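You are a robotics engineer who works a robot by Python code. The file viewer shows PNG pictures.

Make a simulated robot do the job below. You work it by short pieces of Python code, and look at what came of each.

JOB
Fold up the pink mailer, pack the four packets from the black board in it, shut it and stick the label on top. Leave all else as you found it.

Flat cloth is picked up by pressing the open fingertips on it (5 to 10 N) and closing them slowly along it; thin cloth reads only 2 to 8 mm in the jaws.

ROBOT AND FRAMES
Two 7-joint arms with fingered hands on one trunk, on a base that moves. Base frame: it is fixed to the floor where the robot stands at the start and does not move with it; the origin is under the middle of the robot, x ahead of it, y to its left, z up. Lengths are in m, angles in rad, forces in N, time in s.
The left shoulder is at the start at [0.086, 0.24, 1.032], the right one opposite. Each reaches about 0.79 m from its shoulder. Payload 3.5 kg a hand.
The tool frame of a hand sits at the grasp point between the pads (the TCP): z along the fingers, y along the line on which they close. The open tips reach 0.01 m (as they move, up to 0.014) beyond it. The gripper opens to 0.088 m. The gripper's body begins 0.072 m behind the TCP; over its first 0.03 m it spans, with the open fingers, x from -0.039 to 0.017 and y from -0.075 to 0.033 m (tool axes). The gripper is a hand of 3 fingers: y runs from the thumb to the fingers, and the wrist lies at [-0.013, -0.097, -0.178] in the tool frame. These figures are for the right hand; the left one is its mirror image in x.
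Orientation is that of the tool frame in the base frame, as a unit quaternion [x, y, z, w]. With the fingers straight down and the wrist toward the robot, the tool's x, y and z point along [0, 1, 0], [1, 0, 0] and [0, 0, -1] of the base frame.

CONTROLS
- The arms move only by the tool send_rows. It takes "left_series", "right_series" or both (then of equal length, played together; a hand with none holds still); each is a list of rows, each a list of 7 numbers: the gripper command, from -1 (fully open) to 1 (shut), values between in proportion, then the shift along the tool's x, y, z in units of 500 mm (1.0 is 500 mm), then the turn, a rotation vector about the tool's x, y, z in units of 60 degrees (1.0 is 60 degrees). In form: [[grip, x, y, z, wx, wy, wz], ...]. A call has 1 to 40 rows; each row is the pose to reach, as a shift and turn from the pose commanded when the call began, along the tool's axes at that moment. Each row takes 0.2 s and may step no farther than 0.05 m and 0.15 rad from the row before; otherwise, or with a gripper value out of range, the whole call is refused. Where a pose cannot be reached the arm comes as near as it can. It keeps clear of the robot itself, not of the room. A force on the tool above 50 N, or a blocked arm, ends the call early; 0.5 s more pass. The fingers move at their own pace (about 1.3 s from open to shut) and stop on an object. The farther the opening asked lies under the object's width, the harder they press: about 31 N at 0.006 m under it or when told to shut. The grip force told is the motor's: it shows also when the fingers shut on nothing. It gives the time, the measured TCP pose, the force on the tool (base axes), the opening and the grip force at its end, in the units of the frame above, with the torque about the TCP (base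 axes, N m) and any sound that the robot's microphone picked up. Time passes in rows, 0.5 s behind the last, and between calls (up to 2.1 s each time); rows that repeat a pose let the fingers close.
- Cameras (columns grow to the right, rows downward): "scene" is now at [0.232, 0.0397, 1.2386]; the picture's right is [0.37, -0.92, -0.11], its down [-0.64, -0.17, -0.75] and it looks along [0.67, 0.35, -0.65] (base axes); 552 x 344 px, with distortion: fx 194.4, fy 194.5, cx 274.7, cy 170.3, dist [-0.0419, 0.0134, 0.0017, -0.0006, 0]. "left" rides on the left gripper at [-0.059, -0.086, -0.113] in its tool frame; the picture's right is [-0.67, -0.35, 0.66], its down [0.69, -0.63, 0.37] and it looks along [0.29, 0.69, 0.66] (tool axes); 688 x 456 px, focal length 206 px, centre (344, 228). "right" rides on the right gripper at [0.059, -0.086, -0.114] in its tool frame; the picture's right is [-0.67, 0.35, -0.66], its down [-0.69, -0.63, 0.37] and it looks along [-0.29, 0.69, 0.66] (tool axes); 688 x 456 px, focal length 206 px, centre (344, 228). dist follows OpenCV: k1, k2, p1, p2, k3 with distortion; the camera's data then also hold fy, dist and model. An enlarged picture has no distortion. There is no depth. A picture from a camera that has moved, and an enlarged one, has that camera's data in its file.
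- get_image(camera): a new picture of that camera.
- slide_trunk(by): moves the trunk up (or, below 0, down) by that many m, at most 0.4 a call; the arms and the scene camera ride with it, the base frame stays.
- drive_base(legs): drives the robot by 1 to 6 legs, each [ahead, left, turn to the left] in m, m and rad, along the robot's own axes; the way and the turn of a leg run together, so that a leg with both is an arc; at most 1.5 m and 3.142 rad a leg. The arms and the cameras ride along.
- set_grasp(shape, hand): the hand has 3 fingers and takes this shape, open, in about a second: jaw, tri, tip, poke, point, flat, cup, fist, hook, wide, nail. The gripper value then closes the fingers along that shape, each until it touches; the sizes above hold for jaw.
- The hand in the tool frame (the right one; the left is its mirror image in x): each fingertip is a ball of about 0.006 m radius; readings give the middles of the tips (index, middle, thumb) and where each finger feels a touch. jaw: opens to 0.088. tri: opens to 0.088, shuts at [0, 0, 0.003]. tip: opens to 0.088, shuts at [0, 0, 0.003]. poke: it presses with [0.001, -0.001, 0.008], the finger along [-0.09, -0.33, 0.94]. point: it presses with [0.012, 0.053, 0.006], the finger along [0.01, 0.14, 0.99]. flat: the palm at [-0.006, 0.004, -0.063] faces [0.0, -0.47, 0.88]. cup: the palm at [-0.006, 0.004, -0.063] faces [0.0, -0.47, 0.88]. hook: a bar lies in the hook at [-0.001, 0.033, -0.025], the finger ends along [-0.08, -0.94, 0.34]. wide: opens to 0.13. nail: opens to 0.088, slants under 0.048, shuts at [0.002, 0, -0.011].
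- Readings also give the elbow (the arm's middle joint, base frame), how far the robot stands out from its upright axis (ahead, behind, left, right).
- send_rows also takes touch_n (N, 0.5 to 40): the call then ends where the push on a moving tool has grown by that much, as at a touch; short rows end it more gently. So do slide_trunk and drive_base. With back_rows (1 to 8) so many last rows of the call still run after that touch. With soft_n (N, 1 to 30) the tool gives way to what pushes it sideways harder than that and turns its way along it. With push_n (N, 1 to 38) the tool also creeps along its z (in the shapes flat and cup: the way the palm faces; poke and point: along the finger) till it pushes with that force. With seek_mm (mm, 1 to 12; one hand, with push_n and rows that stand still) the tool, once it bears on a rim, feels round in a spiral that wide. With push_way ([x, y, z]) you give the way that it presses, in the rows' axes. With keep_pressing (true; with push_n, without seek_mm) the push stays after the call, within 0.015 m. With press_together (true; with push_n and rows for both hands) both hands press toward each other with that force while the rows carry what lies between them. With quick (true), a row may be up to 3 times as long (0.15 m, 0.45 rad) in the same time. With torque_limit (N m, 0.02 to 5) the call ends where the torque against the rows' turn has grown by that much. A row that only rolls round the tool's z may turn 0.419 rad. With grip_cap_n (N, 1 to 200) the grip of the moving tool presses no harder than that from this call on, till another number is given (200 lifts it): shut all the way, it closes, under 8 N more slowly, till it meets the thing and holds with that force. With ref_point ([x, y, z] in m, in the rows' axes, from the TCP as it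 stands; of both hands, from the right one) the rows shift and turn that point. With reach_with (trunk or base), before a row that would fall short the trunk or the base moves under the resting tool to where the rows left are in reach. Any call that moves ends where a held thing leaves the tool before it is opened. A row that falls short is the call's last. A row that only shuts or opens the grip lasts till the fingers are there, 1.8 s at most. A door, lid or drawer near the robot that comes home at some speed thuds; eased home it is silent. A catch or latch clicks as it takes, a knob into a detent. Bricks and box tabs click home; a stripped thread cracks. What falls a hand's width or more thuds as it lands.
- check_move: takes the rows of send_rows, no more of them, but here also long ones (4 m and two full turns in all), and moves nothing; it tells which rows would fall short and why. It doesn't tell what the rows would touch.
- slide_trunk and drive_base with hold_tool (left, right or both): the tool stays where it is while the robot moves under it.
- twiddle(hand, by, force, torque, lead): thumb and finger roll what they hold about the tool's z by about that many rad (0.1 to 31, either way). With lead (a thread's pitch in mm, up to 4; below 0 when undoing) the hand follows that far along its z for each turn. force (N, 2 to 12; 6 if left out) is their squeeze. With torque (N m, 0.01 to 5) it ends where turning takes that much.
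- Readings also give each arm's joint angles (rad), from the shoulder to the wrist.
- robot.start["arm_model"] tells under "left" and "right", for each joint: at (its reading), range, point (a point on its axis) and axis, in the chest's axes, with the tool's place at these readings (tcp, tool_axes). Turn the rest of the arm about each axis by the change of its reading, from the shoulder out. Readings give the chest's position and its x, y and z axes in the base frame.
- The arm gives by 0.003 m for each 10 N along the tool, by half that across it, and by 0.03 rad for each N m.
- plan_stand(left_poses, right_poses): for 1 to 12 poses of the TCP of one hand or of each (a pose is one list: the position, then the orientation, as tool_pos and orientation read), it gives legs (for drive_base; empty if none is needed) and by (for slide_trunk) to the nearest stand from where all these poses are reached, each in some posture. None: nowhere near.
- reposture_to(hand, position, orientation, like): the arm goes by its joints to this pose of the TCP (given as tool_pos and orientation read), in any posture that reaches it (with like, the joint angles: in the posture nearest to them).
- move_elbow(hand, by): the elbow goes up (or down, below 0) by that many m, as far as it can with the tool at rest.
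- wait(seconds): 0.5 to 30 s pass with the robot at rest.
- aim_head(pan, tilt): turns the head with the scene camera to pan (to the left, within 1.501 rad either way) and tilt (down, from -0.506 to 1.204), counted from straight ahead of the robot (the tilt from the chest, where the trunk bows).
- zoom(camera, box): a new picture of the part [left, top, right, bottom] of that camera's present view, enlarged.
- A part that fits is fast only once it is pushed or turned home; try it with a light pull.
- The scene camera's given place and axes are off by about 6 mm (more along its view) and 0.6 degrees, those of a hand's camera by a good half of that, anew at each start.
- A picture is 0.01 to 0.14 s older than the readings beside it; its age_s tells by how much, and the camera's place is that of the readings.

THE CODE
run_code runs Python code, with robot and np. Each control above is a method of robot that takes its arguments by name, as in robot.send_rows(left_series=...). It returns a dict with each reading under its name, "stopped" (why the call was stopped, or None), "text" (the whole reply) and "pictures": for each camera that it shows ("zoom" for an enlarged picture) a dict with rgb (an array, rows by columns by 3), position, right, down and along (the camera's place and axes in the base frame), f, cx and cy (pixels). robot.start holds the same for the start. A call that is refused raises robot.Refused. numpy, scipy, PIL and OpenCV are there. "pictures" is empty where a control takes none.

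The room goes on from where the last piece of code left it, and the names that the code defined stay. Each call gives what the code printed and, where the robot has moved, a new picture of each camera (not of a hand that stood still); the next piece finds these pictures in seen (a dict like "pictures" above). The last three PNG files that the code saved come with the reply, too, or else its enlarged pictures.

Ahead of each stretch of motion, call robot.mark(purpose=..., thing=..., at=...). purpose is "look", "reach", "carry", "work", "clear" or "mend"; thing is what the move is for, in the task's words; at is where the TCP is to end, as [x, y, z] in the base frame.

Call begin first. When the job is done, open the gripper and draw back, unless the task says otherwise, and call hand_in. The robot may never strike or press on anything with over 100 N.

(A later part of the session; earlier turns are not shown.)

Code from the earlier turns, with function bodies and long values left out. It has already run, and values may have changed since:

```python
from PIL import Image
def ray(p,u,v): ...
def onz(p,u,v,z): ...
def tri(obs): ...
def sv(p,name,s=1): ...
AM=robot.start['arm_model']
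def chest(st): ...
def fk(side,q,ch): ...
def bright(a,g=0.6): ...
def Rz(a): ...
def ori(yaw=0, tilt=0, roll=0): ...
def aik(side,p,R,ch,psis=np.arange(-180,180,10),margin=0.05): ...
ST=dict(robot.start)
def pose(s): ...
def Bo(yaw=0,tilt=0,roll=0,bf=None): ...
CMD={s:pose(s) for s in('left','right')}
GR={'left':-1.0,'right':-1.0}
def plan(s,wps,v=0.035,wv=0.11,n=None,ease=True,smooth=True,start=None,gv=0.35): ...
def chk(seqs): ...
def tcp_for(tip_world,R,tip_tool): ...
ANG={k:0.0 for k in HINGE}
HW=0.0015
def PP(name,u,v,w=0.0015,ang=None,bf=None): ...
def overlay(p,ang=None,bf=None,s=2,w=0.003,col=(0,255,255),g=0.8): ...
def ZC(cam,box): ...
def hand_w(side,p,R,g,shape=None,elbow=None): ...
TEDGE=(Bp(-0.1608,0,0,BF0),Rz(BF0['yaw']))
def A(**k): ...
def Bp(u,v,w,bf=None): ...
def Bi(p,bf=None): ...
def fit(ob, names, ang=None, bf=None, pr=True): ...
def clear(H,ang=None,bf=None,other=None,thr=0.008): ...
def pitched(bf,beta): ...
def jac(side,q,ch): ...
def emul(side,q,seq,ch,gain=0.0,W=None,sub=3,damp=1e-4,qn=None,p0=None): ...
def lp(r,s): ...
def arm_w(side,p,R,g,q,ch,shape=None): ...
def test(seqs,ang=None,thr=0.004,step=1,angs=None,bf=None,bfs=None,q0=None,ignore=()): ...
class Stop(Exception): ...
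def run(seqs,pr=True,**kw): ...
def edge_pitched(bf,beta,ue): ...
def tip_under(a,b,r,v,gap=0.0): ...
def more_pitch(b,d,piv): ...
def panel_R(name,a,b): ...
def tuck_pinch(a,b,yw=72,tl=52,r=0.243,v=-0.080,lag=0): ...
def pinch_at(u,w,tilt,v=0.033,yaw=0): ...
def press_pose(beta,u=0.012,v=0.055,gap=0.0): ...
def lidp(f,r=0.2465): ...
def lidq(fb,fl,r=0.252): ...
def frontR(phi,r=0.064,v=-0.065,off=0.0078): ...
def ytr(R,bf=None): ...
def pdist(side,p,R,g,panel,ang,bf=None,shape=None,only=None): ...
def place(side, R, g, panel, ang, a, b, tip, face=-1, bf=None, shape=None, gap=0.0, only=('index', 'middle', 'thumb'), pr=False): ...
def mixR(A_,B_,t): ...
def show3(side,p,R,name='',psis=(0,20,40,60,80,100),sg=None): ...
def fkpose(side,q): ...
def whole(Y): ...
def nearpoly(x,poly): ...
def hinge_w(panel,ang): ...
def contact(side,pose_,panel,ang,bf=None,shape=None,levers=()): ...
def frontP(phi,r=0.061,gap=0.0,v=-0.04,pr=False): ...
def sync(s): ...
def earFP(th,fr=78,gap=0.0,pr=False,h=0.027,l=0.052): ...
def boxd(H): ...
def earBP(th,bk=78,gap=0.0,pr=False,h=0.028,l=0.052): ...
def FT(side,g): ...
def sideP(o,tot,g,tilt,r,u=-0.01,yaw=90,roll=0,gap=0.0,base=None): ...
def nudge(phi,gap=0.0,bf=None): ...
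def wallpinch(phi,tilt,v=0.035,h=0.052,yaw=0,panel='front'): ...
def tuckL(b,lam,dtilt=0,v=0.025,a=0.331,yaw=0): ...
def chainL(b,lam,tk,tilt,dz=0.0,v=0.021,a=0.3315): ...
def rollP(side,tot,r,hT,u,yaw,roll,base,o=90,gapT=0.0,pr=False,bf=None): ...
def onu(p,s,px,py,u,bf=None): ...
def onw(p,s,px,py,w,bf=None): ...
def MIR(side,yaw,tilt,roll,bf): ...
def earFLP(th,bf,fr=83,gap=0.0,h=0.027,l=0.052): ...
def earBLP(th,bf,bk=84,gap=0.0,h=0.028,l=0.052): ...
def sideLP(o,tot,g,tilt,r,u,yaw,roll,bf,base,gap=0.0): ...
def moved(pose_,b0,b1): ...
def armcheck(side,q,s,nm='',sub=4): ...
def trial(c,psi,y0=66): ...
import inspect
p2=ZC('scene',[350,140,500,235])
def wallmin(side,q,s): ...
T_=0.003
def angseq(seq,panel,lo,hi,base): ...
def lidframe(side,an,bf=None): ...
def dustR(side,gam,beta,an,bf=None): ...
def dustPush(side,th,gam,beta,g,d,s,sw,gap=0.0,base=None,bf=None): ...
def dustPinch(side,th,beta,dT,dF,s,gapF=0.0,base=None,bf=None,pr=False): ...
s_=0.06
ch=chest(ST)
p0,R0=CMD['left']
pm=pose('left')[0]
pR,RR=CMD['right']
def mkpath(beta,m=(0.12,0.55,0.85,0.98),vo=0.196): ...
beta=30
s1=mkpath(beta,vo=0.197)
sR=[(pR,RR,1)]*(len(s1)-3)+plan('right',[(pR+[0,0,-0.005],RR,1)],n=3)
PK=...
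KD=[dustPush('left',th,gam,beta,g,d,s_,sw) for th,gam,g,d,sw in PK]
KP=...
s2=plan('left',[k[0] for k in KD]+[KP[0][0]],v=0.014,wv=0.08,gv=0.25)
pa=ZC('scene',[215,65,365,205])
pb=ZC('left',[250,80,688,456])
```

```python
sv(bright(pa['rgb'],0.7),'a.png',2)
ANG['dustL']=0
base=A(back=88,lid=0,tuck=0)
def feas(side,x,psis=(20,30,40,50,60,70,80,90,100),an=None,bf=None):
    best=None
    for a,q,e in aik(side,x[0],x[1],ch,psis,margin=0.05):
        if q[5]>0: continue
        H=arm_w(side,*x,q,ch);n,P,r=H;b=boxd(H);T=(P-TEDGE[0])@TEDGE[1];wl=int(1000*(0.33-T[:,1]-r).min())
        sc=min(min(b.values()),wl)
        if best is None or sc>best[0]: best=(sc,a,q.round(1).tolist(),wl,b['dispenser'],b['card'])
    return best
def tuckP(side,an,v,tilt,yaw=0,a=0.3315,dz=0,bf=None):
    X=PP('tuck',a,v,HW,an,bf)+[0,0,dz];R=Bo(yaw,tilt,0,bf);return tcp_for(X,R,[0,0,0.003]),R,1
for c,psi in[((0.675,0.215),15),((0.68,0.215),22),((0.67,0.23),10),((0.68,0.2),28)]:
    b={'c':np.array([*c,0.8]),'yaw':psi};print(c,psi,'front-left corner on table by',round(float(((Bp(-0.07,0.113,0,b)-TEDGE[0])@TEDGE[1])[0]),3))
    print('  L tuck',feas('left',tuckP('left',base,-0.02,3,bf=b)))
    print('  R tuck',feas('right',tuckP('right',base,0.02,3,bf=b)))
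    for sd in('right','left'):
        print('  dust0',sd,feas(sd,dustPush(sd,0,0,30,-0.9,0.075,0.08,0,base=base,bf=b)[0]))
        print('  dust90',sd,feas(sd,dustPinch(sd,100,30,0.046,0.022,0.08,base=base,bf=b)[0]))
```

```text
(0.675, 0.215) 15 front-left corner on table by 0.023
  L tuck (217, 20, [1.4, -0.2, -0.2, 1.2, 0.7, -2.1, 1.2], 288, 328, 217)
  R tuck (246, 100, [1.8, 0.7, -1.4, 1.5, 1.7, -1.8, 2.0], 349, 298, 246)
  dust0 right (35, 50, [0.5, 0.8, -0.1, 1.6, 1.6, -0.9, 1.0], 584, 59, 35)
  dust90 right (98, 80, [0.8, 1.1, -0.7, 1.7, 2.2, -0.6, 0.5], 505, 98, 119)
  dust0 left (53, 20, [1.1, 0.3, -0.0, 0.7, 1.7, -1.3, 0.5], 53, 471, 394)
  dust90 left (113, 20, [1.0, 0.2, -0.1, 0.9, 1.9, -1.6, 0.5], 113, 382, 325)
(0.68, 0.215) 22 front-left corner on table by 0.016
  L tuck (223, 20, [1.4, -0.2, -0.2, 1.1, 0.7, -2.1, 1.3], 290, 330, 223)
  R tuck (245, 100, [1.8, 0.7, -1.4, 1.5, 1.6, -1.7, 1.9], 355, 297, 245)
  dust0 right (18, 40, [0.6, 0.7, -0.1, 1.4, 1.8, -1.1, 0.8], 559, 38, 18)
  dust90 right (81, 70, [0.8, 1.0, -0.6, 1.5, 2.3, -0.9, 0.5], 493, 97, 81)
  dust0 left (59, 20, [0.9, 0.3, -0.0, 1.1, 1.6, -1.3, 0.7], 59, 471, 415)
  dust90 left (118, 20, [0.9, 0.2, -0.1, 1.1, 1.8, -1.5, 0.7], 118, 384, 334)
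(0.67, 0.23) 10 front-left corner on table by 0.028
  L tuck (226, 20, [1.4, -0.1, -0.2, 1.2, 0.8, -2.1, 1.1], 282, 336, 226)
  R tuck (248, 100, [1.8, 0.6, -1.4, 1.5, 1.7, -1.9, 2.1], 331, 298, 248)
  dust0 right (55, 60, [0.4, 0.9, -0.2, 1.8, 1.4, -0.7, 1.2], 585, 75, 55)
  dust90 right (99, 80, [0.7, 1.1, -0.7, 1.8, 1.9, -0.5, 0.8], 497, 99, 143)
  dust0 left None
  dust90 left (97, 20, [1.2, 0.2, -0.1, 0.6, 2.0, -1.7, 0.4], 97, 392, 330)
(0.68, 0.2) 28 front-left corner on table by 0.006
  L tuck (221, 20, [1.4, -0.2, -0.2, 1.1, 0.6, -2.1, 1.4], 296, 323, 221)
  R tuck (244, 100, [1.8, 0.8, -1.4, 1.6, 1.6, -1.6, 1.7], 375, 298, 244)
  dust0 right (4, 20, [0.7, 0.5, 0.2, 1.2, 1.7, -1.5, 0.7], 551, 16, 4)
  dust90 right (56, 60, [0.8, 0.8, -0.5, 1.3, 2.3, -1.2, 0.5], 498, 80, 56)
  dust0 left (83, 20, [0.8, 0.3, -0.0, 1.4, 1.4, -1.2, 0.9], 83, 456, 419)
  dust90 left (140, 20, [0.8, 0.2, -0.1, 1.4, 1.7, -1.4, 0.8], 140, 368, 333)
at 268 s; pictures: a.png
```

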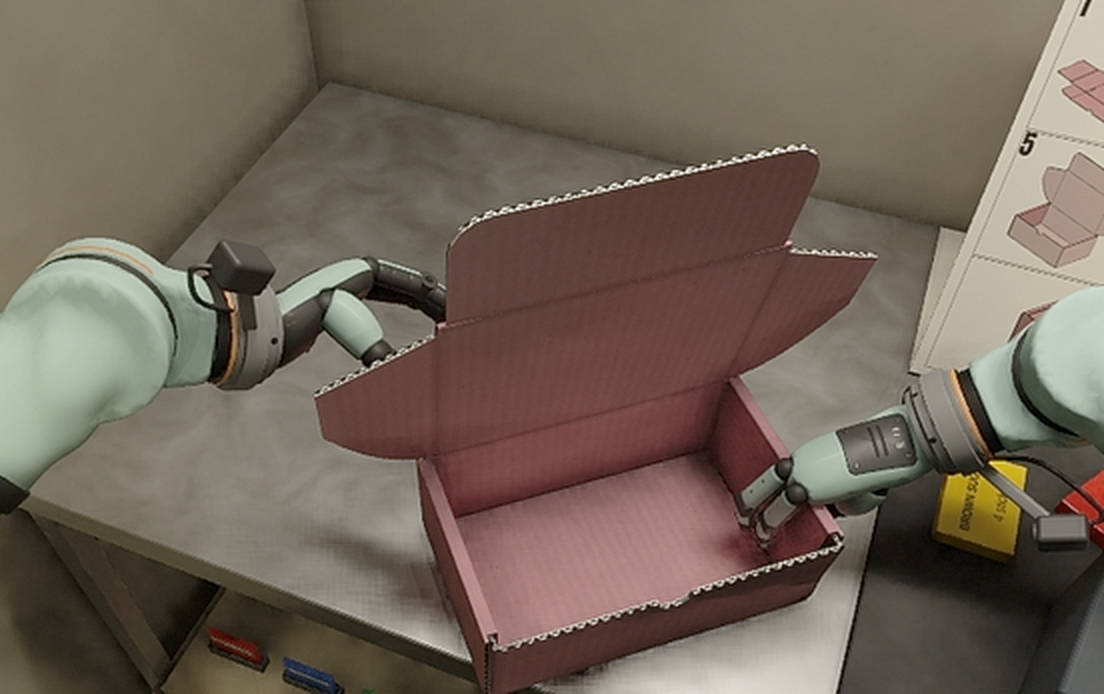

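```python
ob=[(pa,2,'front',-0.147,0.1095,HW,492,648),(pa,2,'front',-0.147,-0.1095,HW,840,540),(pa,2,'front',-0.1365,0,HW,675,606),(pa,2,'lid',0.28,-0.102,T_,790,244),(pa,2,'lid',0.28,0.102,T_,440,326),(pa,2,'dustL',0.25,0.1705,T_,316,398),(pa,2,'dustR',0.25,-0.1705,T_,876,258),(pa,2,'base',-0.0705,-0.1135,0,812,595),(pa,2,'back',0.1465,0.1095,HW,421,459),(pa,2,'back',0.1465,-0.1095,HW,733,377)]
a2,b2=fit(ob,['x','y','yaw','front','back','lid','dustL'],ang=A(lid=15))
a3,b3=fit(ob,['x','y','z','yaw','roll','pitch','front','back','lid','dustL'],ang=A(lid=15))
print(Bi(pose('right')[0],b2),ytr(pose('right')[1],b2),Bi(pose('right')[0],b3))
```

```text
{'front': 83.8, 'back': 92.8, 'lid': 5.9, 'dustL': 2.4} {'c': array([0.6778, 0.1955, 0.8   ]), 'yaw': np.float64(46.644)} res mm [4.2 2.2 3.7 0.5 1.5 1.5 1.8 5.5 3.6 0.8]
{'front': 80.7, 'back': 94.2, 'lid': 7.4, 'dustL': 3.6} {'c': array([0.6721, 0.1943, 0.8077]), 'yaw': np.float64(46.6455), 'roll': np.float64(0.3039), 'pitch': np.float64(2.8161)} res mm [3.1 4.4 3.9 0.5 1.7 0.6 1.7 2.9 1.3 1.2]
[-0.0264 -0.1091  0.0181] [77.  13.6 -7.7] [-0.0222 -0.1125  0.01  ]
at 268 s; pictures: none, as the robot has not moved
```

```python
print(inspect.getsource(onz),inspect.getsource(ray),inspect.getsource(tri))
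def P2(p,px,py,z,s=2): return onz(p,(px+.5)/s-.5,(py+.5)/s-.5,z)
def height(p,bot,top,z0=0.81,s=2):
    B=P2(p,*bot,z0,s);zs=np.arange(z0,z0+0.06,0.0005);e=[np.linalg.norm(P2(p,*top,z,s)[:2]-B[:2]) for z in zs];return B.round(3),round(zs[np.argmin(e)]-z0,4),round(min(e),4)
print('yellow',height(p2,(238,279),(241,270)),height(p2,(124,246),(125,237)))
print('purple',height(p2,(650,326),(668,319)),height(p2,(926,431),(941,421)),height(p2,(655,241),(676,225)))
print('red',height(p2,(303,205),(311,194)))
for nm,z,pts in[('yellow',0.822,[(155,114),(261,144),(240,270),(124,238)]),('red',0.828,[(388,138),(597,294),(311,194)]),('purple',0.832,[(676,225),(938,319),(941,421),(668,319)]),('green',0.825,[(716,383),(818,414),(833,622)])]:
    X=np.array([P2(p2,*q,z) for q in pts]);print(nm,X.round(3).tolist(),np.linalg.norm(X-np.roll(X,-1,0),axis=1).round(3))
pg=ZC('scene',[370,150,520,270]); sv(bright(pg['rgb'],0.7),'a.png',2)
pl2=ZC('left',[480,220,688,456]); sv(bright(pl2['rgb'],0.6),'b.png',2)
```

```text
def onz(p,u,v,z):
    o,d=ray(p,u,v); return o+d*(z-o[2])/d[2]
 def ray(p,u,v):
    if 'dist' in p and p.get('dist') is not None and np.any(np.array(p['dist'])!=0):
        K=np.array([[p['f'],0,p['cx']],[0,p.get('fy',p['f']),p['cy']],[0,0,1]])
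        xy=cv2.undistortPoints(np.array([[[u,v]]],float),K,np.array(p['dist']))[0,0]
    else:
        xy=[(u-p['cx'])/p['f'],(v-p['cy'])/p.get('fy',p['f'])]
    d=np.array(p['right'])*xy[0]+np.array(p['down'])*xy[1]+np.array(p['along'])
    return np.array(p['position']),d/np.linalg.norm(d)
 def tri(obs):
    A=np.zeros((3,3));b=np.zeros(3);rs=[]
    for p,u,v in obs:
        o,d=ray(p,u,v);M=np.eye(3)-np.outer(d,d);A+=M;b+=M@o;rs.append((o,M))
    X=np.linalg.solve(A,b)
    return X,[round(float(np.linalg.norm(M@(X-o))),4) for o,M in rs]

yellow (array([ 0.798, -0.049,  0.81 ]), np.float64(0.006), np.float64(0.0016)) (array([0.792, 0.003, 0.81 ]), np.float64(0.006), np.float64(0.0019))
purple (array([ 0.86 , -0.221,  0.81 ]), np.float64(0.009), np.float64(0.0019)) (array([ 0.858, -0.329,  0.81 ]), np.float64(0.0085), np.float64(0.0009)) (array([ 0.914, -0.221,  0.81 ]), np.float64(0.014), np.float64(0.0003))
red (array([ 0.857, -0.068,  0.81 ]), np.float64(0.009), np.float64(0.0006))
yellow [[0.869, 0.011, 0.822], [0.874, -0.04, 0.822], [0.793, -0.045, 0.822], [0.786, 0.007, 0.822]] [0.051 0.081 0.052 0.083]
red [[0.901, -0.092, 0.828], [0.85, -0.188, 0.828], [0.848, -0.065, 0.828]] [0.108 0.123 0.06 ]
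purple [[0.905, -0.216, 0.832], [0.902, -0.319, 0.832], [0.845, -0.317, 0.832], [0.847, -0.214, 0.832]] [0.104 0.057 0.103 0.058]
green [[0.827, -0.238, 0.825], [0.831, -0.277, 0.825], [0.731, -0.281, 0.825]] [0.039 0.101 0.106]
at 268 s; pictures: a.png, b.png
```

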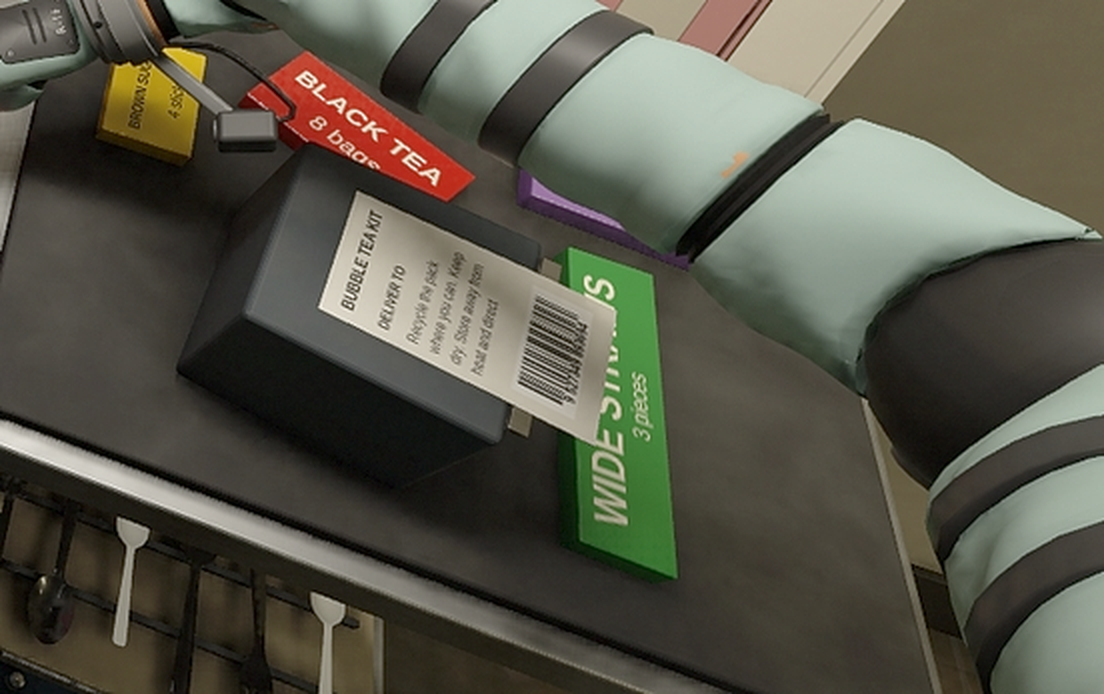

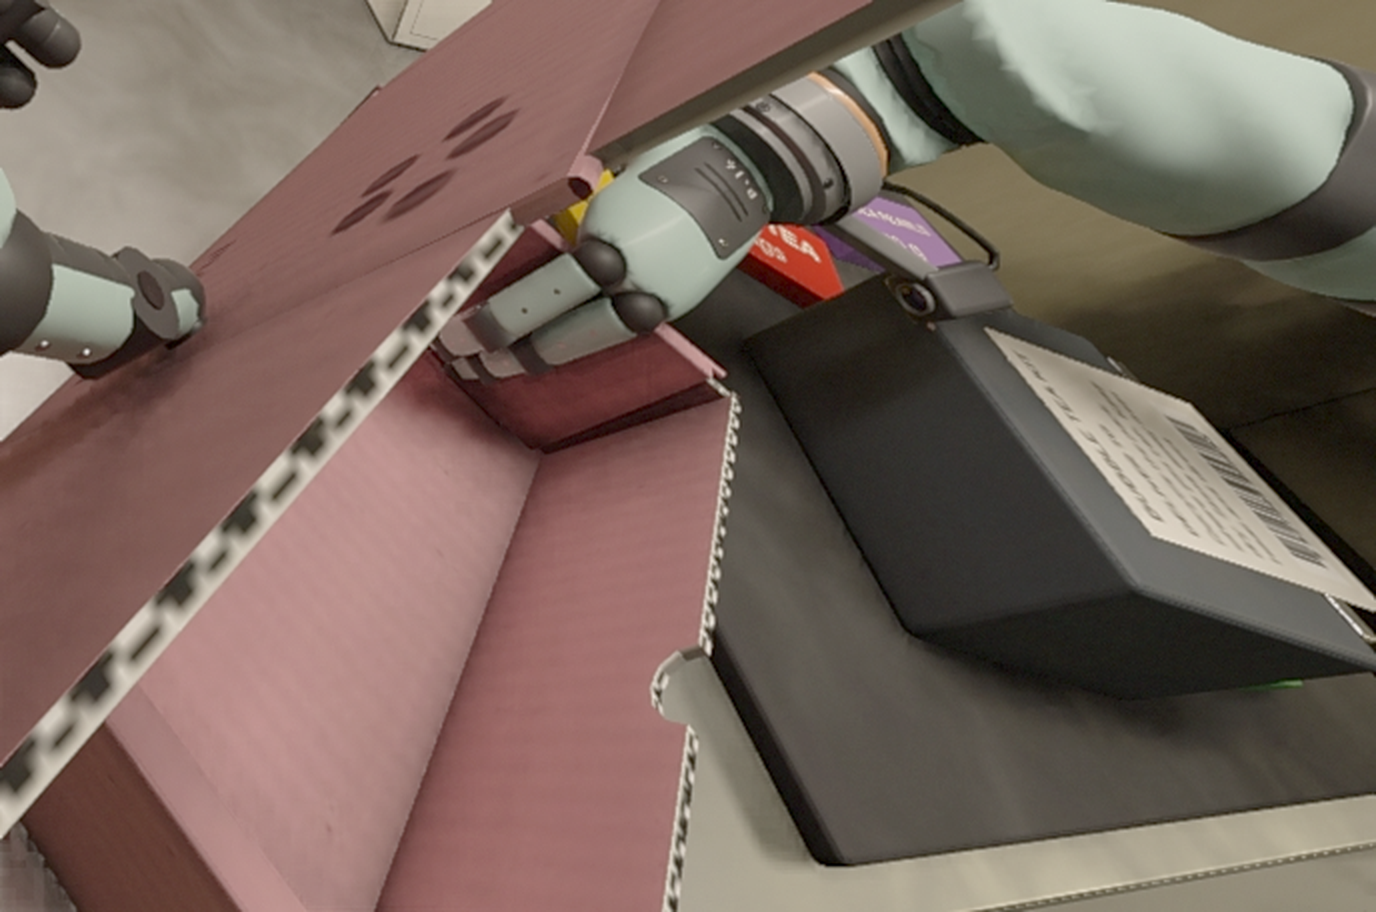

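```python
for z in(0.82,0.825):
    X=np.array([P2(pg,*q,z) for q in[(568,248),(654,276),(678,577),(578,540)]]);print(z,X.round(3).tolist(),np.linalg.norm(X-np.roll(X,-1,0),axis=1).round(3))
print('green h',height(pg,(561,545),(578,540)))
print('card foot',P2(p2,120,-5,0.8).round(3),P2(p2,988,252,0.8).round(3),'board far',P2(p2,90,28,0.81).round(3),P2(p2,1008,280,0.81).round(3))
BF={'c':np.array([0.676,0.195,0.8]),'yaw':46.5};ANG.update(back=90,lid=8,front=83)
BN={'c':np.array([0.674,0.212,0.8]),'yaw':18.0};B0={'c':np.array([0.688,0.2,0.8]),'yaw':39.0}
ch=chest(ST);pR,RR=CMD['right'];print(pR,pose('right')[0])
p_free=np.array([pR[0]+0.0005,pR[1]-0.0003,0.8165])
N=11;x=np.arange(1,N+1)/N;ts=x*x*(3-2*x)
bts=[{'c':B0['c']*(1-t)+BN['c']*t,'yaw':B0['yaw']*(1-t)+BN['yaw']*t} for t in ts]
p0,R0=CMD['left'];Bo_={'c':np.array([0.686,0.1988,0.8]),'yaw':40.55}
hov=(np.array([0.57,0.40,1.10]),ori(-10,10,-10),0.3)
sL=plan('left',[(Bp(0.12,0.105,0.147,Bo_),R0,0.0),(Bp(0.135,0.16,0.19,Bo_),mixR(R0,hov[1],0.1),0.3),(Bp(0.11,0.205,0.25,Bo_),mixR(R0,hov[1],0.4),0.3),hov],v=0.03)
nw=4
sR=[(pR,RR,1)]*nw+plan('right',[(p_free,RR,1)],n=3)+[(*moved((p_free,RR),B0,b),1) for b in bts]
bfs=[BF]*3+[dict(BF,yaw=43)]*4+bts
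print(len(sL),len(sR))
Q=test({'left':sL,'right':sR},ang=A(back=85,lid=0),bfs=bfs,thr=0.015,ignore=('r:index','r:middle','r:thumb','r:palm'))
armcheck('left',np.array(ST['left_joint angles']),sL)
for x,q in list(zip(sR,Q['right']))[6::2]: print(x[0].round(3),q.round(2),boxd(arm_w('right',*x,q,ch)))
```

```text
0.82 [[0.832, -0.24, 0.82], [0.834, -0.282, 0.82], [0.664, -0.289, 0.82], [0.66, -0.248, 0.82]] [0.041 0.171 0.041 0.171]
0.825 [[0.827, -0.237, 0.825], [0.829, -0.278, 0.825], [0.661, -0.285, 0.825], [0.657, -0.244, 0.825]] [0.041 0.169 0.041 0.17 ]
green h (array([ 0.66 , -0.247,  0.81 ]), np.float64(0.0105), np.float64(0.0002))
card foot [0.969 0.043 0.8  ] [ 0.992 -0.368  0.8  ] board far [0.925 0.053 0.81 ] [ 0.966 -0.367  0.81 ]
[0.7406 0.1007 0.7982] [0.739  0.1013 0.8181]
15 18
near: {'l:thumb1-lid': (10, 0), 'l:thumb2-lid': (-1, 0), 'l:thumb1-dustL': (-10, 0), 'l:thumb2-dustL': (-10, 0), 'l:palm-dustL': (14, 0), 'l:flange-dustL': (14, 0), 'r:cam-dispenser': (10, 11), 'l:forearm-wall': (-24, 12), 'l:elbow-wall': (-9, 13)}
  left n 15 end q [ 1.04  1.13 -0.48  2.06  1.82 -1.42  0.88] elbow [0.22 0.57 1.13] limit margin 0.45 j 4 max dq 0.12 elb zmin 0.98
  right n 18 end q [ 0.68  1.15 -0.99  1.85  1.88 -0.58 -0.8 ] elbow [ 0.62 -0.29  1.06] limit margin 0.44 j 5 max dq 0.09 elb zmin 1.03
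    [ 1.04  1.13 -0.47  2.04  1.83 -1.42  0.86] elb [0.22 0.57 1.13] margin 0.47 4 wall (np.float64(-0.025), 'forearm', 13) table 0.165 dq 0.12
[0.741 0.1   0.816] [ 0.8   0.96 -0.88  1.39  2.42 -1.2  -1.26] {'dispenser': 15, 'label': 42, 'board': 33, 'card': 80}
[0.737 0.1   0.816] [ 0.78  0.98 -0.88  1.43  2.39 -1.15 -1.24] {'dispenser': 14, 'label': 40, 'board': 33, 'card': 89}
[0.726 0.099 0.816] [ 0.74  1.03 -0.89  1.54  2.31 -1.02 -1.17] {'dispenser': 11, 'label': 38, 'board': 32, 'card': 110}
[0.711 0.098 0.816] [ 0.7   1.07 -0.9   1.67  2.19 -0.85 -1.07] {'dispenser': 9, 'label': 38, 'board': 33, 'card': 137}
[0.698 0.099 0.816] [ 0.68  1.12 -0.94  1.77  2.03 -0.69 -0.94] {'dispenser': 10, 'label': 38, 'board': 34, 'card': 162}
[0.689 0.1   0.816] [ 0.68  1.14 -0.98  1.84  1.9  -0.59 -0.82] {'dispenser': 18, 'label': 38, 'board': 36, 'card': 179}
at 268 s; pictures: none, as the robot has not moved
```

```python
BN={'c':np.array([0.674,0.215,0.8]),'yaw':18.0}
bts=[{'c':B0['c']+(BN['c']-B0['c'])*np.array([t,min(1,t*1.8),0]),'yaw':B0['yaw']*(1-t)+BN['yaw']*t} for t in ts]
sR=[(pR,RR,1)]*nw+plan('right',[(p_free,RR,1)],n=3)+[(*moved((p_free,RR),B0,b),1) for b in bts]
bfs=[BF]*3+[dict(BF,yaw=43)]*4+bts
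for hp,ho in[((0.70,0.34,1.13),ori(5,8,-5)),((0.71,0.32,1.13),ori(10,8,0)),((0.70,0.33,1.13),ori(0,15,-10))]:
    hov=(np.array(hp),ho,0.3)
    sL=plan('left',[(Bp(0.125,0.10,0.15,Bo_),R0,0.0),(Bp(0.145,0.125,0.21,Bo_),mixR(R0,hov[1],0.2),0.3),(Bp(0.135,0.135,0.29,Bo_),mixR(R0,hov[1],0.6),0.3),hov],v=0.03)
    print(hp,len(sL));Q=test({'left':sL,'right':sR},ang=A(back=85,lid=0),bfs=bfs,thr=0.015,ignore=('r:index','r:middle','r:thumb','r:palm'))
    armcheck('left',np.array(ST['left_joint angles']),sL)
```

```text
(0.7, 0.34, 1.13) 14
near: {'l:thumb1-lid': (10, 0), 'l:thumb2-lid': (-1, 0), 'l:thumb1-dustL': (-10, 0), 'l:thumb2-dustL': (-10, 0), 'l:palm-dustL': (14, 0), 'l:flange-dustL': (14, 0), 'r:cam-dispenser': (14, 4)}
  left n 14 end q [ 1.51  0.75 -0.84  1.68  1.56 -1.61  1.29] elbow [0.36 0.51 1.18] limit margin 0.83 j 4 max dq 0.14 elb zmin 0.98
  right n 18 end q [ 0.69  1.14 -0.99  1.85  1.87 -0.58 -0.79] elbow [ 0.62 -0.29  1.06] limit margin 0.44 j 5 max dq 0.09 elb zmin 1.03
    [ 1.51  0.76 -0.83  1.67  1.56 -1.61  1.28] elb [0.36 0.51 1.18] margin 0.84 4 wall (np.float64(0.025), 'forearm', 8) table 0.165 dq 0.14
(0.71, 0.32, 1.13) 14
near: {'l:thumb1-lid': (10, 0), 'l:thumb2-lid': (-2, 0), 'l:thumb1-dustL': (-10, 0), 'l:thumb2-dustL': (-10, 0), 'l:palm-dustL': (15, 0), 'l:flange-dustL': (14, 0), 'r:cam-dispenser': (14, 4)}
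  left n 14 end q [ 1.6   0.68 -0.93  1.65  1.51 -1.73  1.46] elbow [0.38 0.49 1.2 ] limit margin 0.85 j 4 max dq 0.14 elb zmin 0.98
  right n 18 end q [ 0.69  1.14 -0.99  1.85  1.87 -0.58 -0.79] elbow [ 0.62 -0.29  1.06] limit margin 0.44 j 5 max dq 0.09 elb zmin 1.03
    [ 1.59  0.68 -0.92  1.64  1.51 -1.72  1.44] elb [0.38 0.49 1.2 ] margin 0.87 4 wall (np.float64(0.025), 'forearm', 7) table 0.165 dq 0.14
(0.7, 0.33, 1.13) 14
near: {'l:thumb1-lid': (10, 0), 'l:thumb2-lid': (-1, 0), 'l:thumb1-dustL': (-10, 0), 'l:thumb2-dustL': (-10, 0), 'l:palm-dustL': (14, 0), 'l:flange-dustL': (14, 0), 'r:cam-dispenser': (14, 4)}
  left n 14 end q [ 1.4   0.77 -0.75  1.77  1.45 -1.45  1.22] elbow [0.35 0.52 1.15] limit margin 0.75 j 4 max dq 0.13 elb zmin 0.98
  right n 18 end q [ 0.69  1.14 -0.99  1.85  1.87 -0.58 -0.79] elbow [ 0.62 -0.29  1.06] limit margin 0.44 j 5 max dq 0.09 elb zmin 1.03
    [ 1.39  0.77 -0.75  1.75  1.45 -1.44  1.2 ] elb [0.35 0.52 1.15] margin 0.76 4 wall (np.float64(0.022), 'forearm', 8) table 0.165 dq 0.13
at 268 s; pictures: none, as the robot has not moved
```

```python
hov=(np.array((0.71,0.32,1.13)),ori(10,8,0),0.3)
sL=plan('left',[(Bp(0.125,0.10,0.15,Bo_),R0,0.0),(Bp(0.145,0.122,0.21,Bo_),mixR(R0,hov[1],0.2),0.3),(Bp(0.135,0.13,0.29,Bo_),mixR(R0,hov[1],0.6),0.3),hov],v=0.03)
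sR=[(pR,RR,1)]*5+plan('right',[(p_free,RR,1)],n=3)+[(*moved((p_free,RR),B0,b),1) for b in bts]
robot.mark(purpose='mend',thing='pink mailer',at=sR[-1][0].tolist())
r=run({'left':sL,'right':sR})
BF=dict(BN);ANG.update(back=85,lid=0,front=84)
pa=ZC('scene',[215,65,375,215]); Image.fromarray(overlay(pa,s=2)).save('box.png')
pb=ZC('left',[300,120,688,456]); Image.fromarray(overlay(pb,s=2)).save('boxl.png')
```

```text
t 272.8 stopped: None
  left [0.7114, 0.3207, 1.1288] F [-0.5, 0.0, 0.5] M [-0.04, 0.0, -0.03] w 0.0294 0.1 elb [0.3827, 0.4918, 1.1981] q [1.6, 0.69, -0.92, 1.67, 1.52, -1.74, 1.47]
  right [0.6895, 0.1018, 0.8198] F [1.2, -0.9, 0.3] M [0.06, 0.1, 0.06] w 0.0052 21.8 elb [0.6222, -0.2892, 1.069] q [0.7, 1.16, -1.01, 1.88, 1.84, -0.56, -0.76]
  | right_touch: [[0.0046, 0.004, 0.003], [-0.0095, 0.0074, 0.0032], [-0.0029, -0.0039, 0.003]]
  | left joints allow a turn about the tool's z of: [2.094, -1.745]
  | right joints allow a turn about the tool's z of: [0.175, -4.014]
  | stops so far: 1
at 273 s; pictures: scene, right, left, box.png, boxl.png
```

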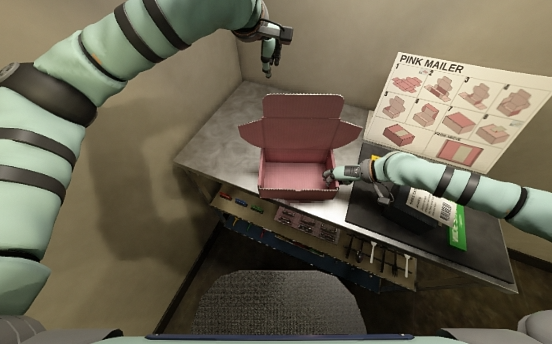

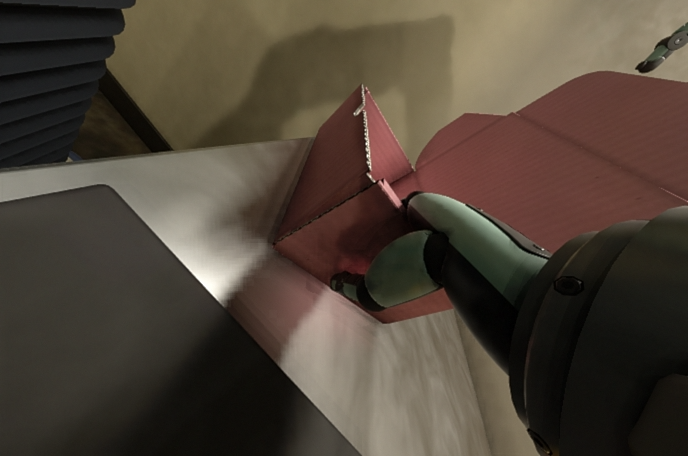

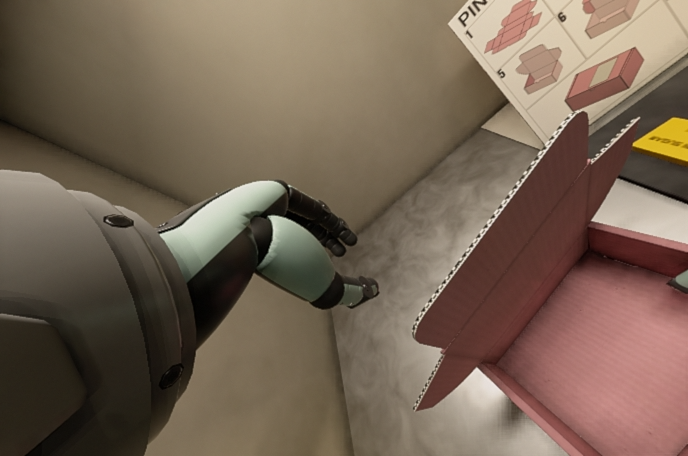

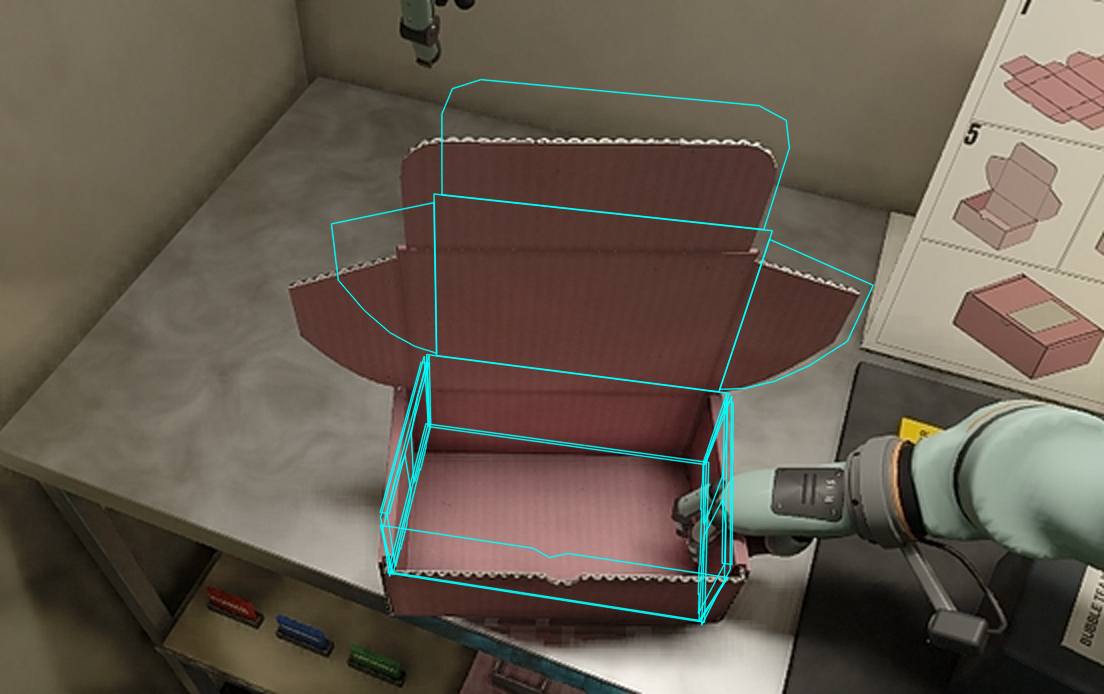

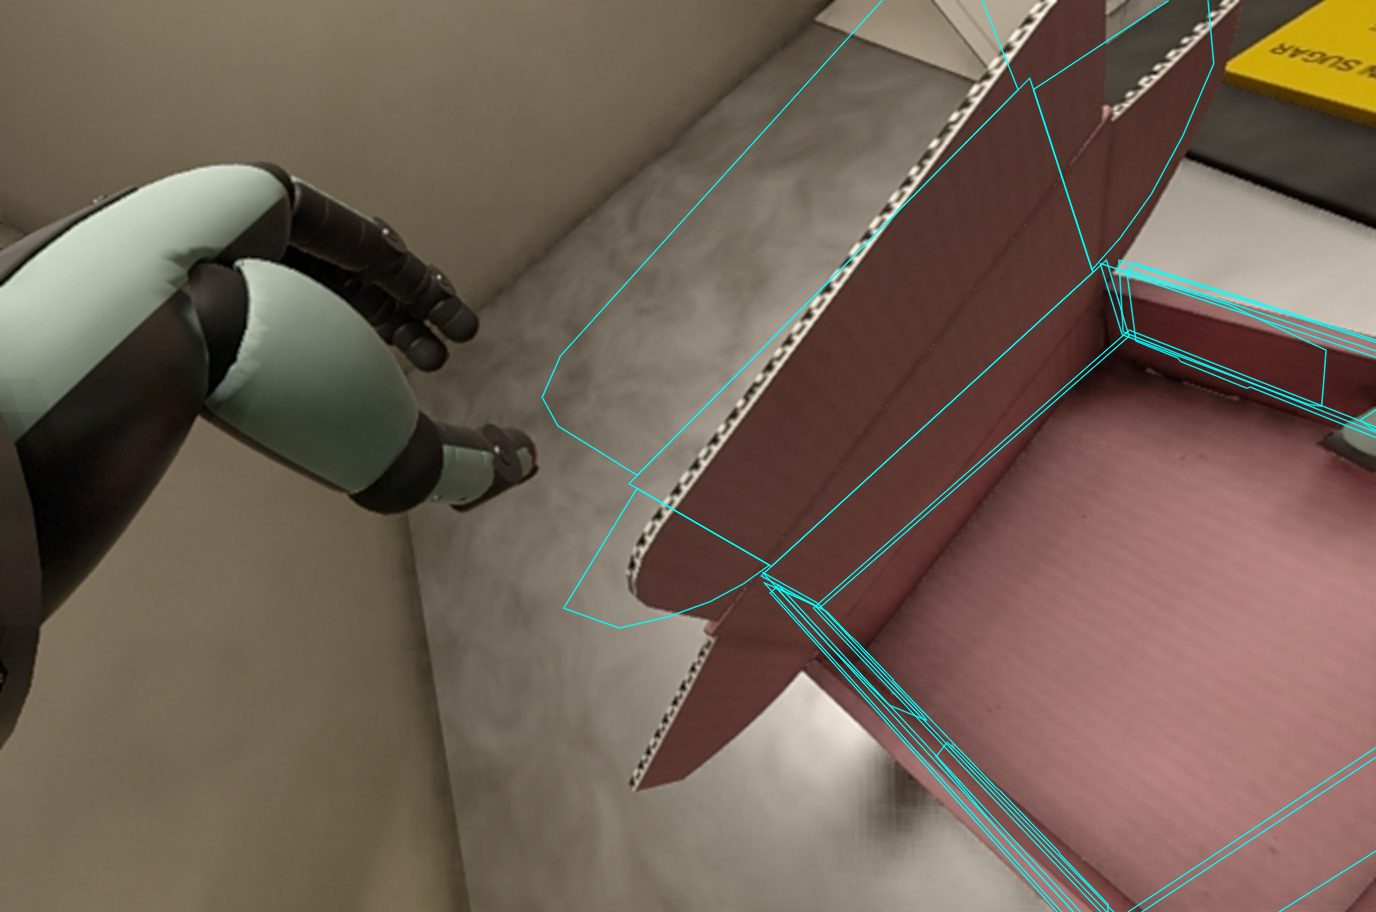

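```python
ob=[(pa,2,'front',-0.147,0.1095,HW,388,574),(pa,2,'front',-0.147,-0.1095,HW,746,578),(pa,2,'front',-0.1365,0,HW,563,582),(pa,2,'lid',0.28,-0.102,T_,757,252),(pa,2,'lid',0.28,0.102,T_,398,249),(pa,2,'dustL',0.25,0.1705,T_,290,289),(pa,2,'dustR',0.25,-0.1705,T_,859,294),(pa,2,'base',-0.0705,0.1135,0,392,616),(pa,2,'back',0.1465,0.1095,HW,393,389),
(pb,2,'dustL',0.25,0.1705,T_,637,791),(pb,2,'lid',0.28,-0.102,T_,1107,118),(pb,2,'lid',0.28,0.102,T_,712,632),(pb,2,'back',0.1465,0.1095,HW,806,668),(pb,2,'base',0.048,-0.1045,T_,1145,370),(pb,2,'base',0.024,-0.1045,T_,1240,399)]
a2,b2=fit(ob,['x','y','yaw','front','back','lid','dustL'],ang=A(lid=5),bf=dict(BF,yaw=27))
print(Bi(pose('right')[0],b2),ytr(pose('right')[1],b2), pose('right')[0]-CMD['right'][0])
```

```text
{'front': 82.4, 'back': 90.7, 'lid': 2.8, 'dustL': 1.0} {'c': array([0.6608, 0.2119, 0.8   ]), 'yaw': np.float64(26.9394)} res mm [ 0.5  1.6  0.2  4.2  3.4  1.4  4.1  0.5  6.2  2.8  4.4  1.4  6.1  5.3 12.3]
[-0.0243 -0.1111  0.0198] [75.8 13.3 -8.1] [ 0.0016 -0.0012  0.0033]
at 273 s; pictures: none, as the robot has not moved
```

```python
BF=dict(b2);ANG.update(front=82.5,back=90.5,lid=3);sync('right');ch=chest(ST)
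pR,RR=CMD['right'];print(pR)
BN={'c':pR*[1,1,0]+Rz(-9.0)@((BF['c']-pR)*[1,1,0])+[0,0,0.8],'yaw':BF['yaw']-9};print(BN)
R1=Rz(-9.5)@RR;p1=pR+[0,0,-0.0012]
s0=plan('right',[(p1,R1,1)],n=4)
s0+=[(p1,R1,0.75),(p1+[0,0,0.006],R1,0.45)]
GR['right']=0.45
pre=(np.array([0.777,-0.264,0.925]),ori(92,0,0),-0.3)
s1=plan('right',[(p1+[0,0,0.05],R1,0.35),(p1+[0.002,-0.008,0.088],mixR(R1,pre[1],0.1),0.35),(np.array([0.715,0.02,0.935]),mixR(R1,pre[1],0.4),0.2),(np.array([0.765,-0.17,0.94]),mixR(R1,pre[1],0.9),-0.2),pre],start=s0[-1][:2],v=0.04)
GR['right']=1
sR=s0+s1;print(len(sR))
Q=test({'right':sR},bfs=[BF]*2+[BN]*30,thr=0.008,ignore=('inR','outR','stripR','ear','base','table'))
for x,q in list(zip(sR,Q['right']))[3::2]: print(x[0].round(3),q.round(2),boxd(arm_w('right',*x,q,ch)),{k:v for k,v in clear(hand_w('right',*x),ANG,BN,thr=0.006).items() if 'R' in k and '2' in k})
chk({'right':sR});
```

```text
[0.6895 0.1018 0.8198]
{'c': array([0.6784, 0.215 , 0.8   ]), 'yaw': np.float64(17.939396623651785)}
19
near: {}
  right n 19 end q [ 0.43  1.91 -0.94  1.48  2.86 -1.24 -1.48] elbow [ 0.54 -0.38  1.25] limit margin 0.0 j 5 max dq 0.26 elb zmin 1.07
[0.69  0.102 0.819] [ 0.69  1.18 -1.03  1.96  1.39 -0.46 -0.28] {'dispenser': 32, 'label': 44, 'board': 39, 'card': 202} {'index2-outR': 1, 'middle2-outR': -3, 'thumb2-outR': -2, 'index2-inR': -5, 'middle2-inR': -7, 'thumb2-inR': 4, 'index2-earFR': -2, 'middle2-earFR': -5, 'thumb2-earFR': 0}
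[0.69  0.102 0.825] [ 0.69  1.19 -1.03  1.98  1.39 -0.47 -0.27] {'dispenser': 37, 'label': 49, 'board': 33, 'card': 202} {'middle2-inR': 3}
[0.69  0.102 0.875] [ 0.76  1.28 -0.99  2.08  1.45 -0.54 -0.17] {'dispenser': 71, 'label': 93, 'board': 62, 'card': 202} {'middle2-stripR': 5, 'middle2-inR': 5}
[0.703 0.058 0.928] [ 0.82  1.48 -0.94  2.13  1.83 -0.63 -0.32] {'dispenser': 99, 'label': 121, 'board': 89, 'card': 188} {}
[ 0.727 -0.021  0.937] [ 0.68  1.68 -0.84  2.05  2.29 -0.7  -0.73] {'dispenser': 44, 'label': 61, 'board': 99, 'card': 166} {}
[ 0.749 -0.098  0.939] [ 0.54  1.82 -0.79  1.91  2.66 -0.84 -1.06] {'dispenser': 41, 'label': 39, 'board': 103, 'card': 146} {}
[ 0.766 -0.176  0.94 ] [ 0.46  1.91 -0.83  1.74  2.86 -1.02 -1.28] {'dispenser': 43, 'label': 43, 'board': 105, 'card': 132} {}
[ 0.776 -0.251  0.928] [ 0.43  1.92 -0.92  1.52  2.86 -1.21 -1.46] {'dispenser': 42, 'label': 39, 'board': 93, 'card': 127} {}
check: 19 every row is in reach
right fingertips at the last pose, as now bent (base frame): [[0.77, -0.257, 0.923], [0.784, -0.254, 0.923], [0.78, -0.272, 0.925]]
at 273 s; pictures: scene
```

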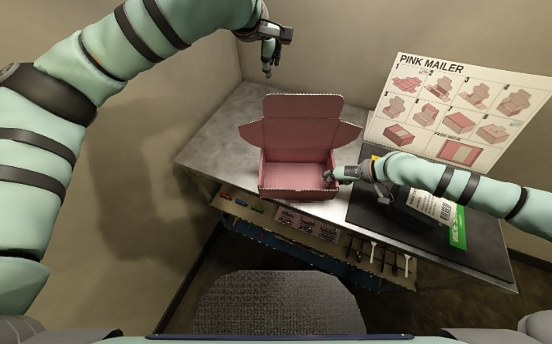

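```python
PG={'green':(np.array([0.777,-0.264,0.8205]),92),'yellow':(np.array([0.832,-0.017,0.8205]),93),'red':(np.array([0.853,-0.128,0.8205]),-28),'purple':(np.array([0.884,-0.272,0.8205]),1),'place':(np.array([0.68,0.215,0.815]),18)}
for k,(p,y) in PG.items():
    print(k)
    for a,q,e in aik('right',p,ori(y,0,0),ch,(0,20,40,60,80,100,120),margin=0.0):
        if q[5]<0: print('   ',a,q.round(2),e.round(2),boxd(arm_w('right',p,ori(y,0,0),-0.4,q,ch)))
```

```text
green
    20 [ 0.27  0.64  0.78  1.31  2.09 -2.6  -0.54] [ 0.52 -0.28  0.94] {'dispenser': 26, 'label': 22, 'board': -6, 'card': 127}
    40 [ 0.13  0.8   0.55  1.31  2.11 -2.22 -0.73] [ 0.51 -0.33  0.97] {'dispenser': 26, 'label': 22, 'board': -6, 'card': 127}
    60 [ 0.03  0.99  0.33  1.31  2.21 -1.89 -0.89] [ 0.51 -0.37  1.01] {'dispenser': 26, 'label': 22, 'board': -6, 'card': 127}
    80 [-0.04  1.19  0.09  1.31  2.36 -1.61 -1.06] [ 0.51 -0.39  1.05] {'dispenser': 26, 'label': 22, 'board': -6, 'card': 127}
    100 [-0.01  1.4  -0.21  1.31  2.57 -1.36 -1.25] [ 0.53 -0.4   1.1 ] {'dispenser': 26, 'label': 22, 'board': -6, 'card': 127}
yellow
    0 [ 0.67  0.31  0.54  1.27  1.5  -2.28 -0.53] [ 0.57 -0.13  0.94] {'dispenser': -7, 'label': -4, 'board': -6, 'card': 49}
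    20 [ 0.59  0.49  0.26  1.27  1.65 -2.04 -0.54] [ 0.58 -0.18  0.95] {'dispenser': -5, 'label': 0, 'board': -6, 'card': 49}
    40 [ 0.57  0.69 -0.02  1.27  1.8  -1.77 -0.57] [ 0.59 -0.23  0.97] {'dispenser': 27, 'label': 19, 'board': -6, 'card': 49}
    60 [ 0.61  0.89 -0.32  1.27  1.95 -1.5  -0.65] [ 0.6  -0.26  1.01] {'dispenser': 29, 'label': 32, 'board': -6, 'card': 49}
    80 [ 0.73  1.07 -0.69  1.27  2.15 -1.24 -0.76] [ 0.62 -0.28  1.05] {'dispenser': 29, 'label': 32, 'board': -6, 'card': 49}
    100 [ 0.97  1.19 -1.15  1.27  2.41 -1.   -0.94] [ 0.64 -0.28  1.1 ] {'dispenser': 29, 'label': 32, 'board': -6, 'card': 49}
    120 [ 1.29  1.22 -1.69  1.27  2.79 -0.82 -1.2 ] [ 0.65 -0.26  1.15] {'dispenser': 29, 'label': 32, 'board': -6, 'card': 49}
red
    0 [ 0.44  0.15  0.46  1.72  0.22 -1.83  1.12] [ 0.5  -0.13  0.89] {'dispenser': -8, 'label': 0, 'board': -6, 'card': 55}
    20 [ 0.35  0.39  0.23  1.72  0.48 -1.92  1.43] [ 0.51 -0.2   0.9 ] {'dispenser': -6, 'label': 1, 'board': -6, 'card': 55}
    40 [ 0.32  0.64 -0.    1.72  0.71 -1.94  1.7 ] [ 0.53 -0.26  0.93] {'dispenser': 12, 'label': 11, 'board': -6, 'card': 55}
    60 [ 0.36  0.9  -0.26  1.72  0.89 -1.86  1.93] [ 0.56 -0.3   0.98] {'dispenser': 25, 'label': 35, 'board': -6, 'card': 55}
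    80 [ 0.5   1.14 -0.59  1.72  1.03 -1.72  2.12] [ 0.59 -0.32  1.04] {'dispenser': 25, 'label': 35, 'board': -6, 'card': 55}
    100 [ 0.82  1.31 -1.08  1.72  1.12 -1.52  2.26] [ 0.62 -0.32  1.11] {'dispenser': 25, 'label': 35, 'board': -6, 'card': 55}
    120 [ 1.32  1.35 -1.74  1.72  1.18 -1.29  2.39] [ 0.64 -0.29  1.17] {'dispenser': 25, 'label': 35, 'board': -6, 'card': 55}
purple
    0 [ 0.43  0.37  0.89  1.5   0.7  -1.63  0.17] [ 0.53 -0.2   0.91] {'dispenser': 14, 'label': 0, 'board': -6, 'card': 32}
    20 [ 0.27  0.54  0.65  1.5   0.85 -1.54  0.37] [ 0.51 -0.26  0.92] {'dispenser': 39, 'label': 32, 'board': -6, 'card': 32}
    40 [ 0.14  0.74  0.43  1.5   0.97 -1.39  0.54] [ 0.51 -0.31  0.95] {'dispenser': 39, 'label': 47, 'board': -6, 'card': 32}
    60 [ 0.06  0.96  0.22  1.5   1.06 -1.21  0.7 ] [ 0.51 -0.36  0.99] {'dispenser': 39, 'label': 47, 'board': -6, 'card': 32}
    80 [ 0.03  1.19 -0.02  1.5   1.13 -1.    0.84] [ 0.52 -0.38  1.05] {'dispenser': 39, 'label': 47, 'board': -6, 'card': 32}
    100 [ 0.11  1.42 -0.36  1.5   1.15 -0.77  0.99] [ 0.54 -0.39  1.11] {'dispenser': 39, 'label': 47, 'board': -6, 'card': 32}
    120 [ 0.52  1.6  -1.01  1.5   1.12 -0.54  1.18] [ 0.57 -0.38  1.16] {'dispenser': 39, 'label': 47, 'board': -6, 'card': 32}
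place
    0 [ 0.43 -0.11 -0.33  1.73  0.2  -1.83  1.15] [ 0.44 -0.05  0.89] {'dispenser': 134, 'label': 166, 'board': 69, 'card': 263}
    20 [ 0.55  0.12 -0.53  1.73  0.46 -1.93  1.46] [ 0.5  -0.08  0.9 ] {'dispenser': 77, 'label': 102, 'board': 39, 'card': 263}
    40 [ 0.7   0.33 -0.75  1.73  0.7  -1.95  1.74] [ 0.56 -0.11  0.93] {'dispenser': 19, 'label': 38, 'board': 36, 'card': 263}
    60 [ 0.9   0.49 -1.01  1.73  0.89 -1.88  1.97] [ 0.61 -0.11  0.98] {'dispenser': 30, 'label': 33, 'board': 91, 'card': 256}
    80 [ 1.15  0.6  -1.31  1.73  1.02 -1.74  2.16] [ 0.64 -0.11  1.04] {'dispenser': 94, 'label': 97, 'board': 144, 'card': 215}
    100 [ 1.42  0.63 -1.62  1.73  1.12 -1.55  2.31] [ 0.66 -0.08  1.11] {'dispenser': 157, 'label': 168, 'board': 161, 'card': 194}
    120 [ 1.68  0.57 -1.94  1.73  1.17 -1.32  2.44] [ 0.66 -0.05  1.17] {'dispenser': 205, 'label': 224, 'board': 161, 'card': 206}
at 273 s; pictures: none, as the robot has not moved
```

```python
def joints(side,q,s,nm='',every=3):
    Q=emul(side,q,s,ch,sub=3);lo,hi=np.array(AM[side]['range']).T;m=np.minimum(Q-lo,hi-Q)
    B=[boxd(arm_w(side,*x,qq,ch)) for x,qq in zip(s,Q)]
    print(nm,'n',len(s),'end',Q[-1].round(2),'elb',fk(side,Q[-1],ch)[2][3].round(2),'margin',m.min().round(2),'j',m.min(0).argmin()+1,'dq',np.abs(np.diff(Q,axis=0)).max().round(2),{k:min(b[k] for b in B) for k in B[0]})
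    return Q[-1]
q0=np.array(ST['right_joint angles'])
for ym,tl in((92,0),(75,0),(60,0),(75,10),(92,10),(45,0)):
    GR['right']=0.45
    pre=(np.array([0.777,-0.266,0.90]),ori(88,0,0),-0.3);Rm=ori(ym,tl,0)
    s1=plan('right',[(p1+[0,0,0.05],R1,0.35),(p1+[0.002,-0.008,0.088],mixR(R1,Rm,0.1),0.35),(np.array([0.715,0.02,0.925]),mixR(R1,Rm,0.5),0.2),(np.array([0.775,-0.17,0.925]),Rm,-0.2),pre,(PG['green'][0],ori(92),-0.3)],start=s0[-1][:2],v=0.04)
    GR['right']=1
    joints('right',q0,s0+s1,str((ym,tl)))
```

```text
(92, 0) n 22 end [ 0.18  1.58 -0.66  1.32  2.84 -1.17 -1.48] elb [ 0.55 -0.39  1.15] margin 0.0 j 5 dq 0.24 {'dispenser': 24, 'label': 20, 'board': -6, 'card': 121}
(75, 0) n 22 end [ 0.22  1.6  -0.72  1.32  2.86 -1.16 -1.51] elb [ 0.55 -0.39  1.15] margin 0.0 j 5 dq 0.21 {'dispenser': 24, 'label': 20, 'board': -6, 'card': 127}
(60, 0) n 24 end [ 0.35  1.64 -0.92  1.33  2.86 -1.13 -1.58] elb [ 0.56 -0.38  1.17] margin 0.0 j 5 dq 0.26 {'dispenser': 24, 'label': 20, 'board': -6, 'card': 127}
(75, 10) n 22 end [ 0.04  1.48 -0.36  1.31  2.67 -1.28 -1.34] elb [ 0.54 -0.4   1.12] margin 0.0 j 5 dq 0.29 {'dispenser': 23, 'label': 20, 'board': -6, 'card': 127}
(92, 10) n 22 end [ 0.02  1.46 -0.33  1.31  2.65 -1.29 -1.32] elb [ 0.54 -0.4   1.12] margin 0.0 j 5 dq 0.3 {'dispenser': 23, 'label': 20, 'board': -6, 'card': 123}
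(45, 0) n 27 end [ 0.55  1.67 -1.19  1.33  2.86 -1.11 -1.66] elb [ 0.57 -0.38  1.18] margin 0.0 j 5 dq 0.47 {'dispenser': 24, 'label': 20, 'board': -6, 'card': 127}
at 273 s; pictures: none, as the robot has not moved
```

```python
GR['right']=0.45
pre=(np.array([0.779,-0.267,0.895]),ori(91,2,0),-0.3);Rm=ori(88,14,0)
s1=plan('right',[(p1+[0,0,0.05],R1,0.35),(p1+[0.002,-0.008,0.088],mixR(R1,Rm,0.1),0.35),(np.array([0.72,0.02,0.925]),mixR(R1,Rm,0.5),0.2),(np.array([0.78,-0.17,0.925]),Rm,-0.1),(np.array([0.781,-0.25,0.915]),ori(90,7,0),-0.3),pre],start=s0[-1][:2],v=0.04)
GR['right']=1
sR=s0+s1;joints('right',q0,sR);c=chk({'right':sR})
if 'every row is in reach' in c['text']:
    robot.mark(purpose='reach',thing='green packet (wide straws)',at=pre[0].tolist())
    r=run({'right':sR});BF=dict(BN)
    pr1=ZC('right',[300,130,688,456]);sv(bright(pr1['rgb'],0.7),'c.png',2)
```

```text
n 20 end [-0.16  1.6  -0.09  1.39  2.79 -1.37 -1.24] elb [ 0.52 -0.41  1.16] margin 0.0 j 5 dq 0.33 {'dispenser': 22, 'label': 22, 'board': 33, 'card': 127}
check: 20 every row is in reach
right fingertips at the last pose, as now bent (base frame): [[0.772, -0.26, 0.893], [0.786, -0.257, 0.894], [0.782, -0.275, 0.895]]
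t 277.7 stopped: None
  left [0.7113, 0.3204, 1.1288] F [-0.4, -0.2, 0.3] M [0.01, -0.01, -0.01] w 0.0294 0.0 elb [0.3823, 0.4897, 1.1981] q [1.59, 0.68, -0.91, 1.67, 1.51, -1.74, 1.46]
  right [0.7769, -0.2676, 0.8955] F [0.3, -0.5, -0.4] M [0.0, 0.04, 0.01] w 0.0567 0.1 elb [0.5081, -0.409, 1.1182] q [-0.17, 1.4, 0.16, 1.4, 2.58, -1.57, -1.02]
  | right joints allow a turn about the tool's z of: [1.047, -0.873]
  | stops so far: 1
at 278 s; pictures: scene, right, c.png
```

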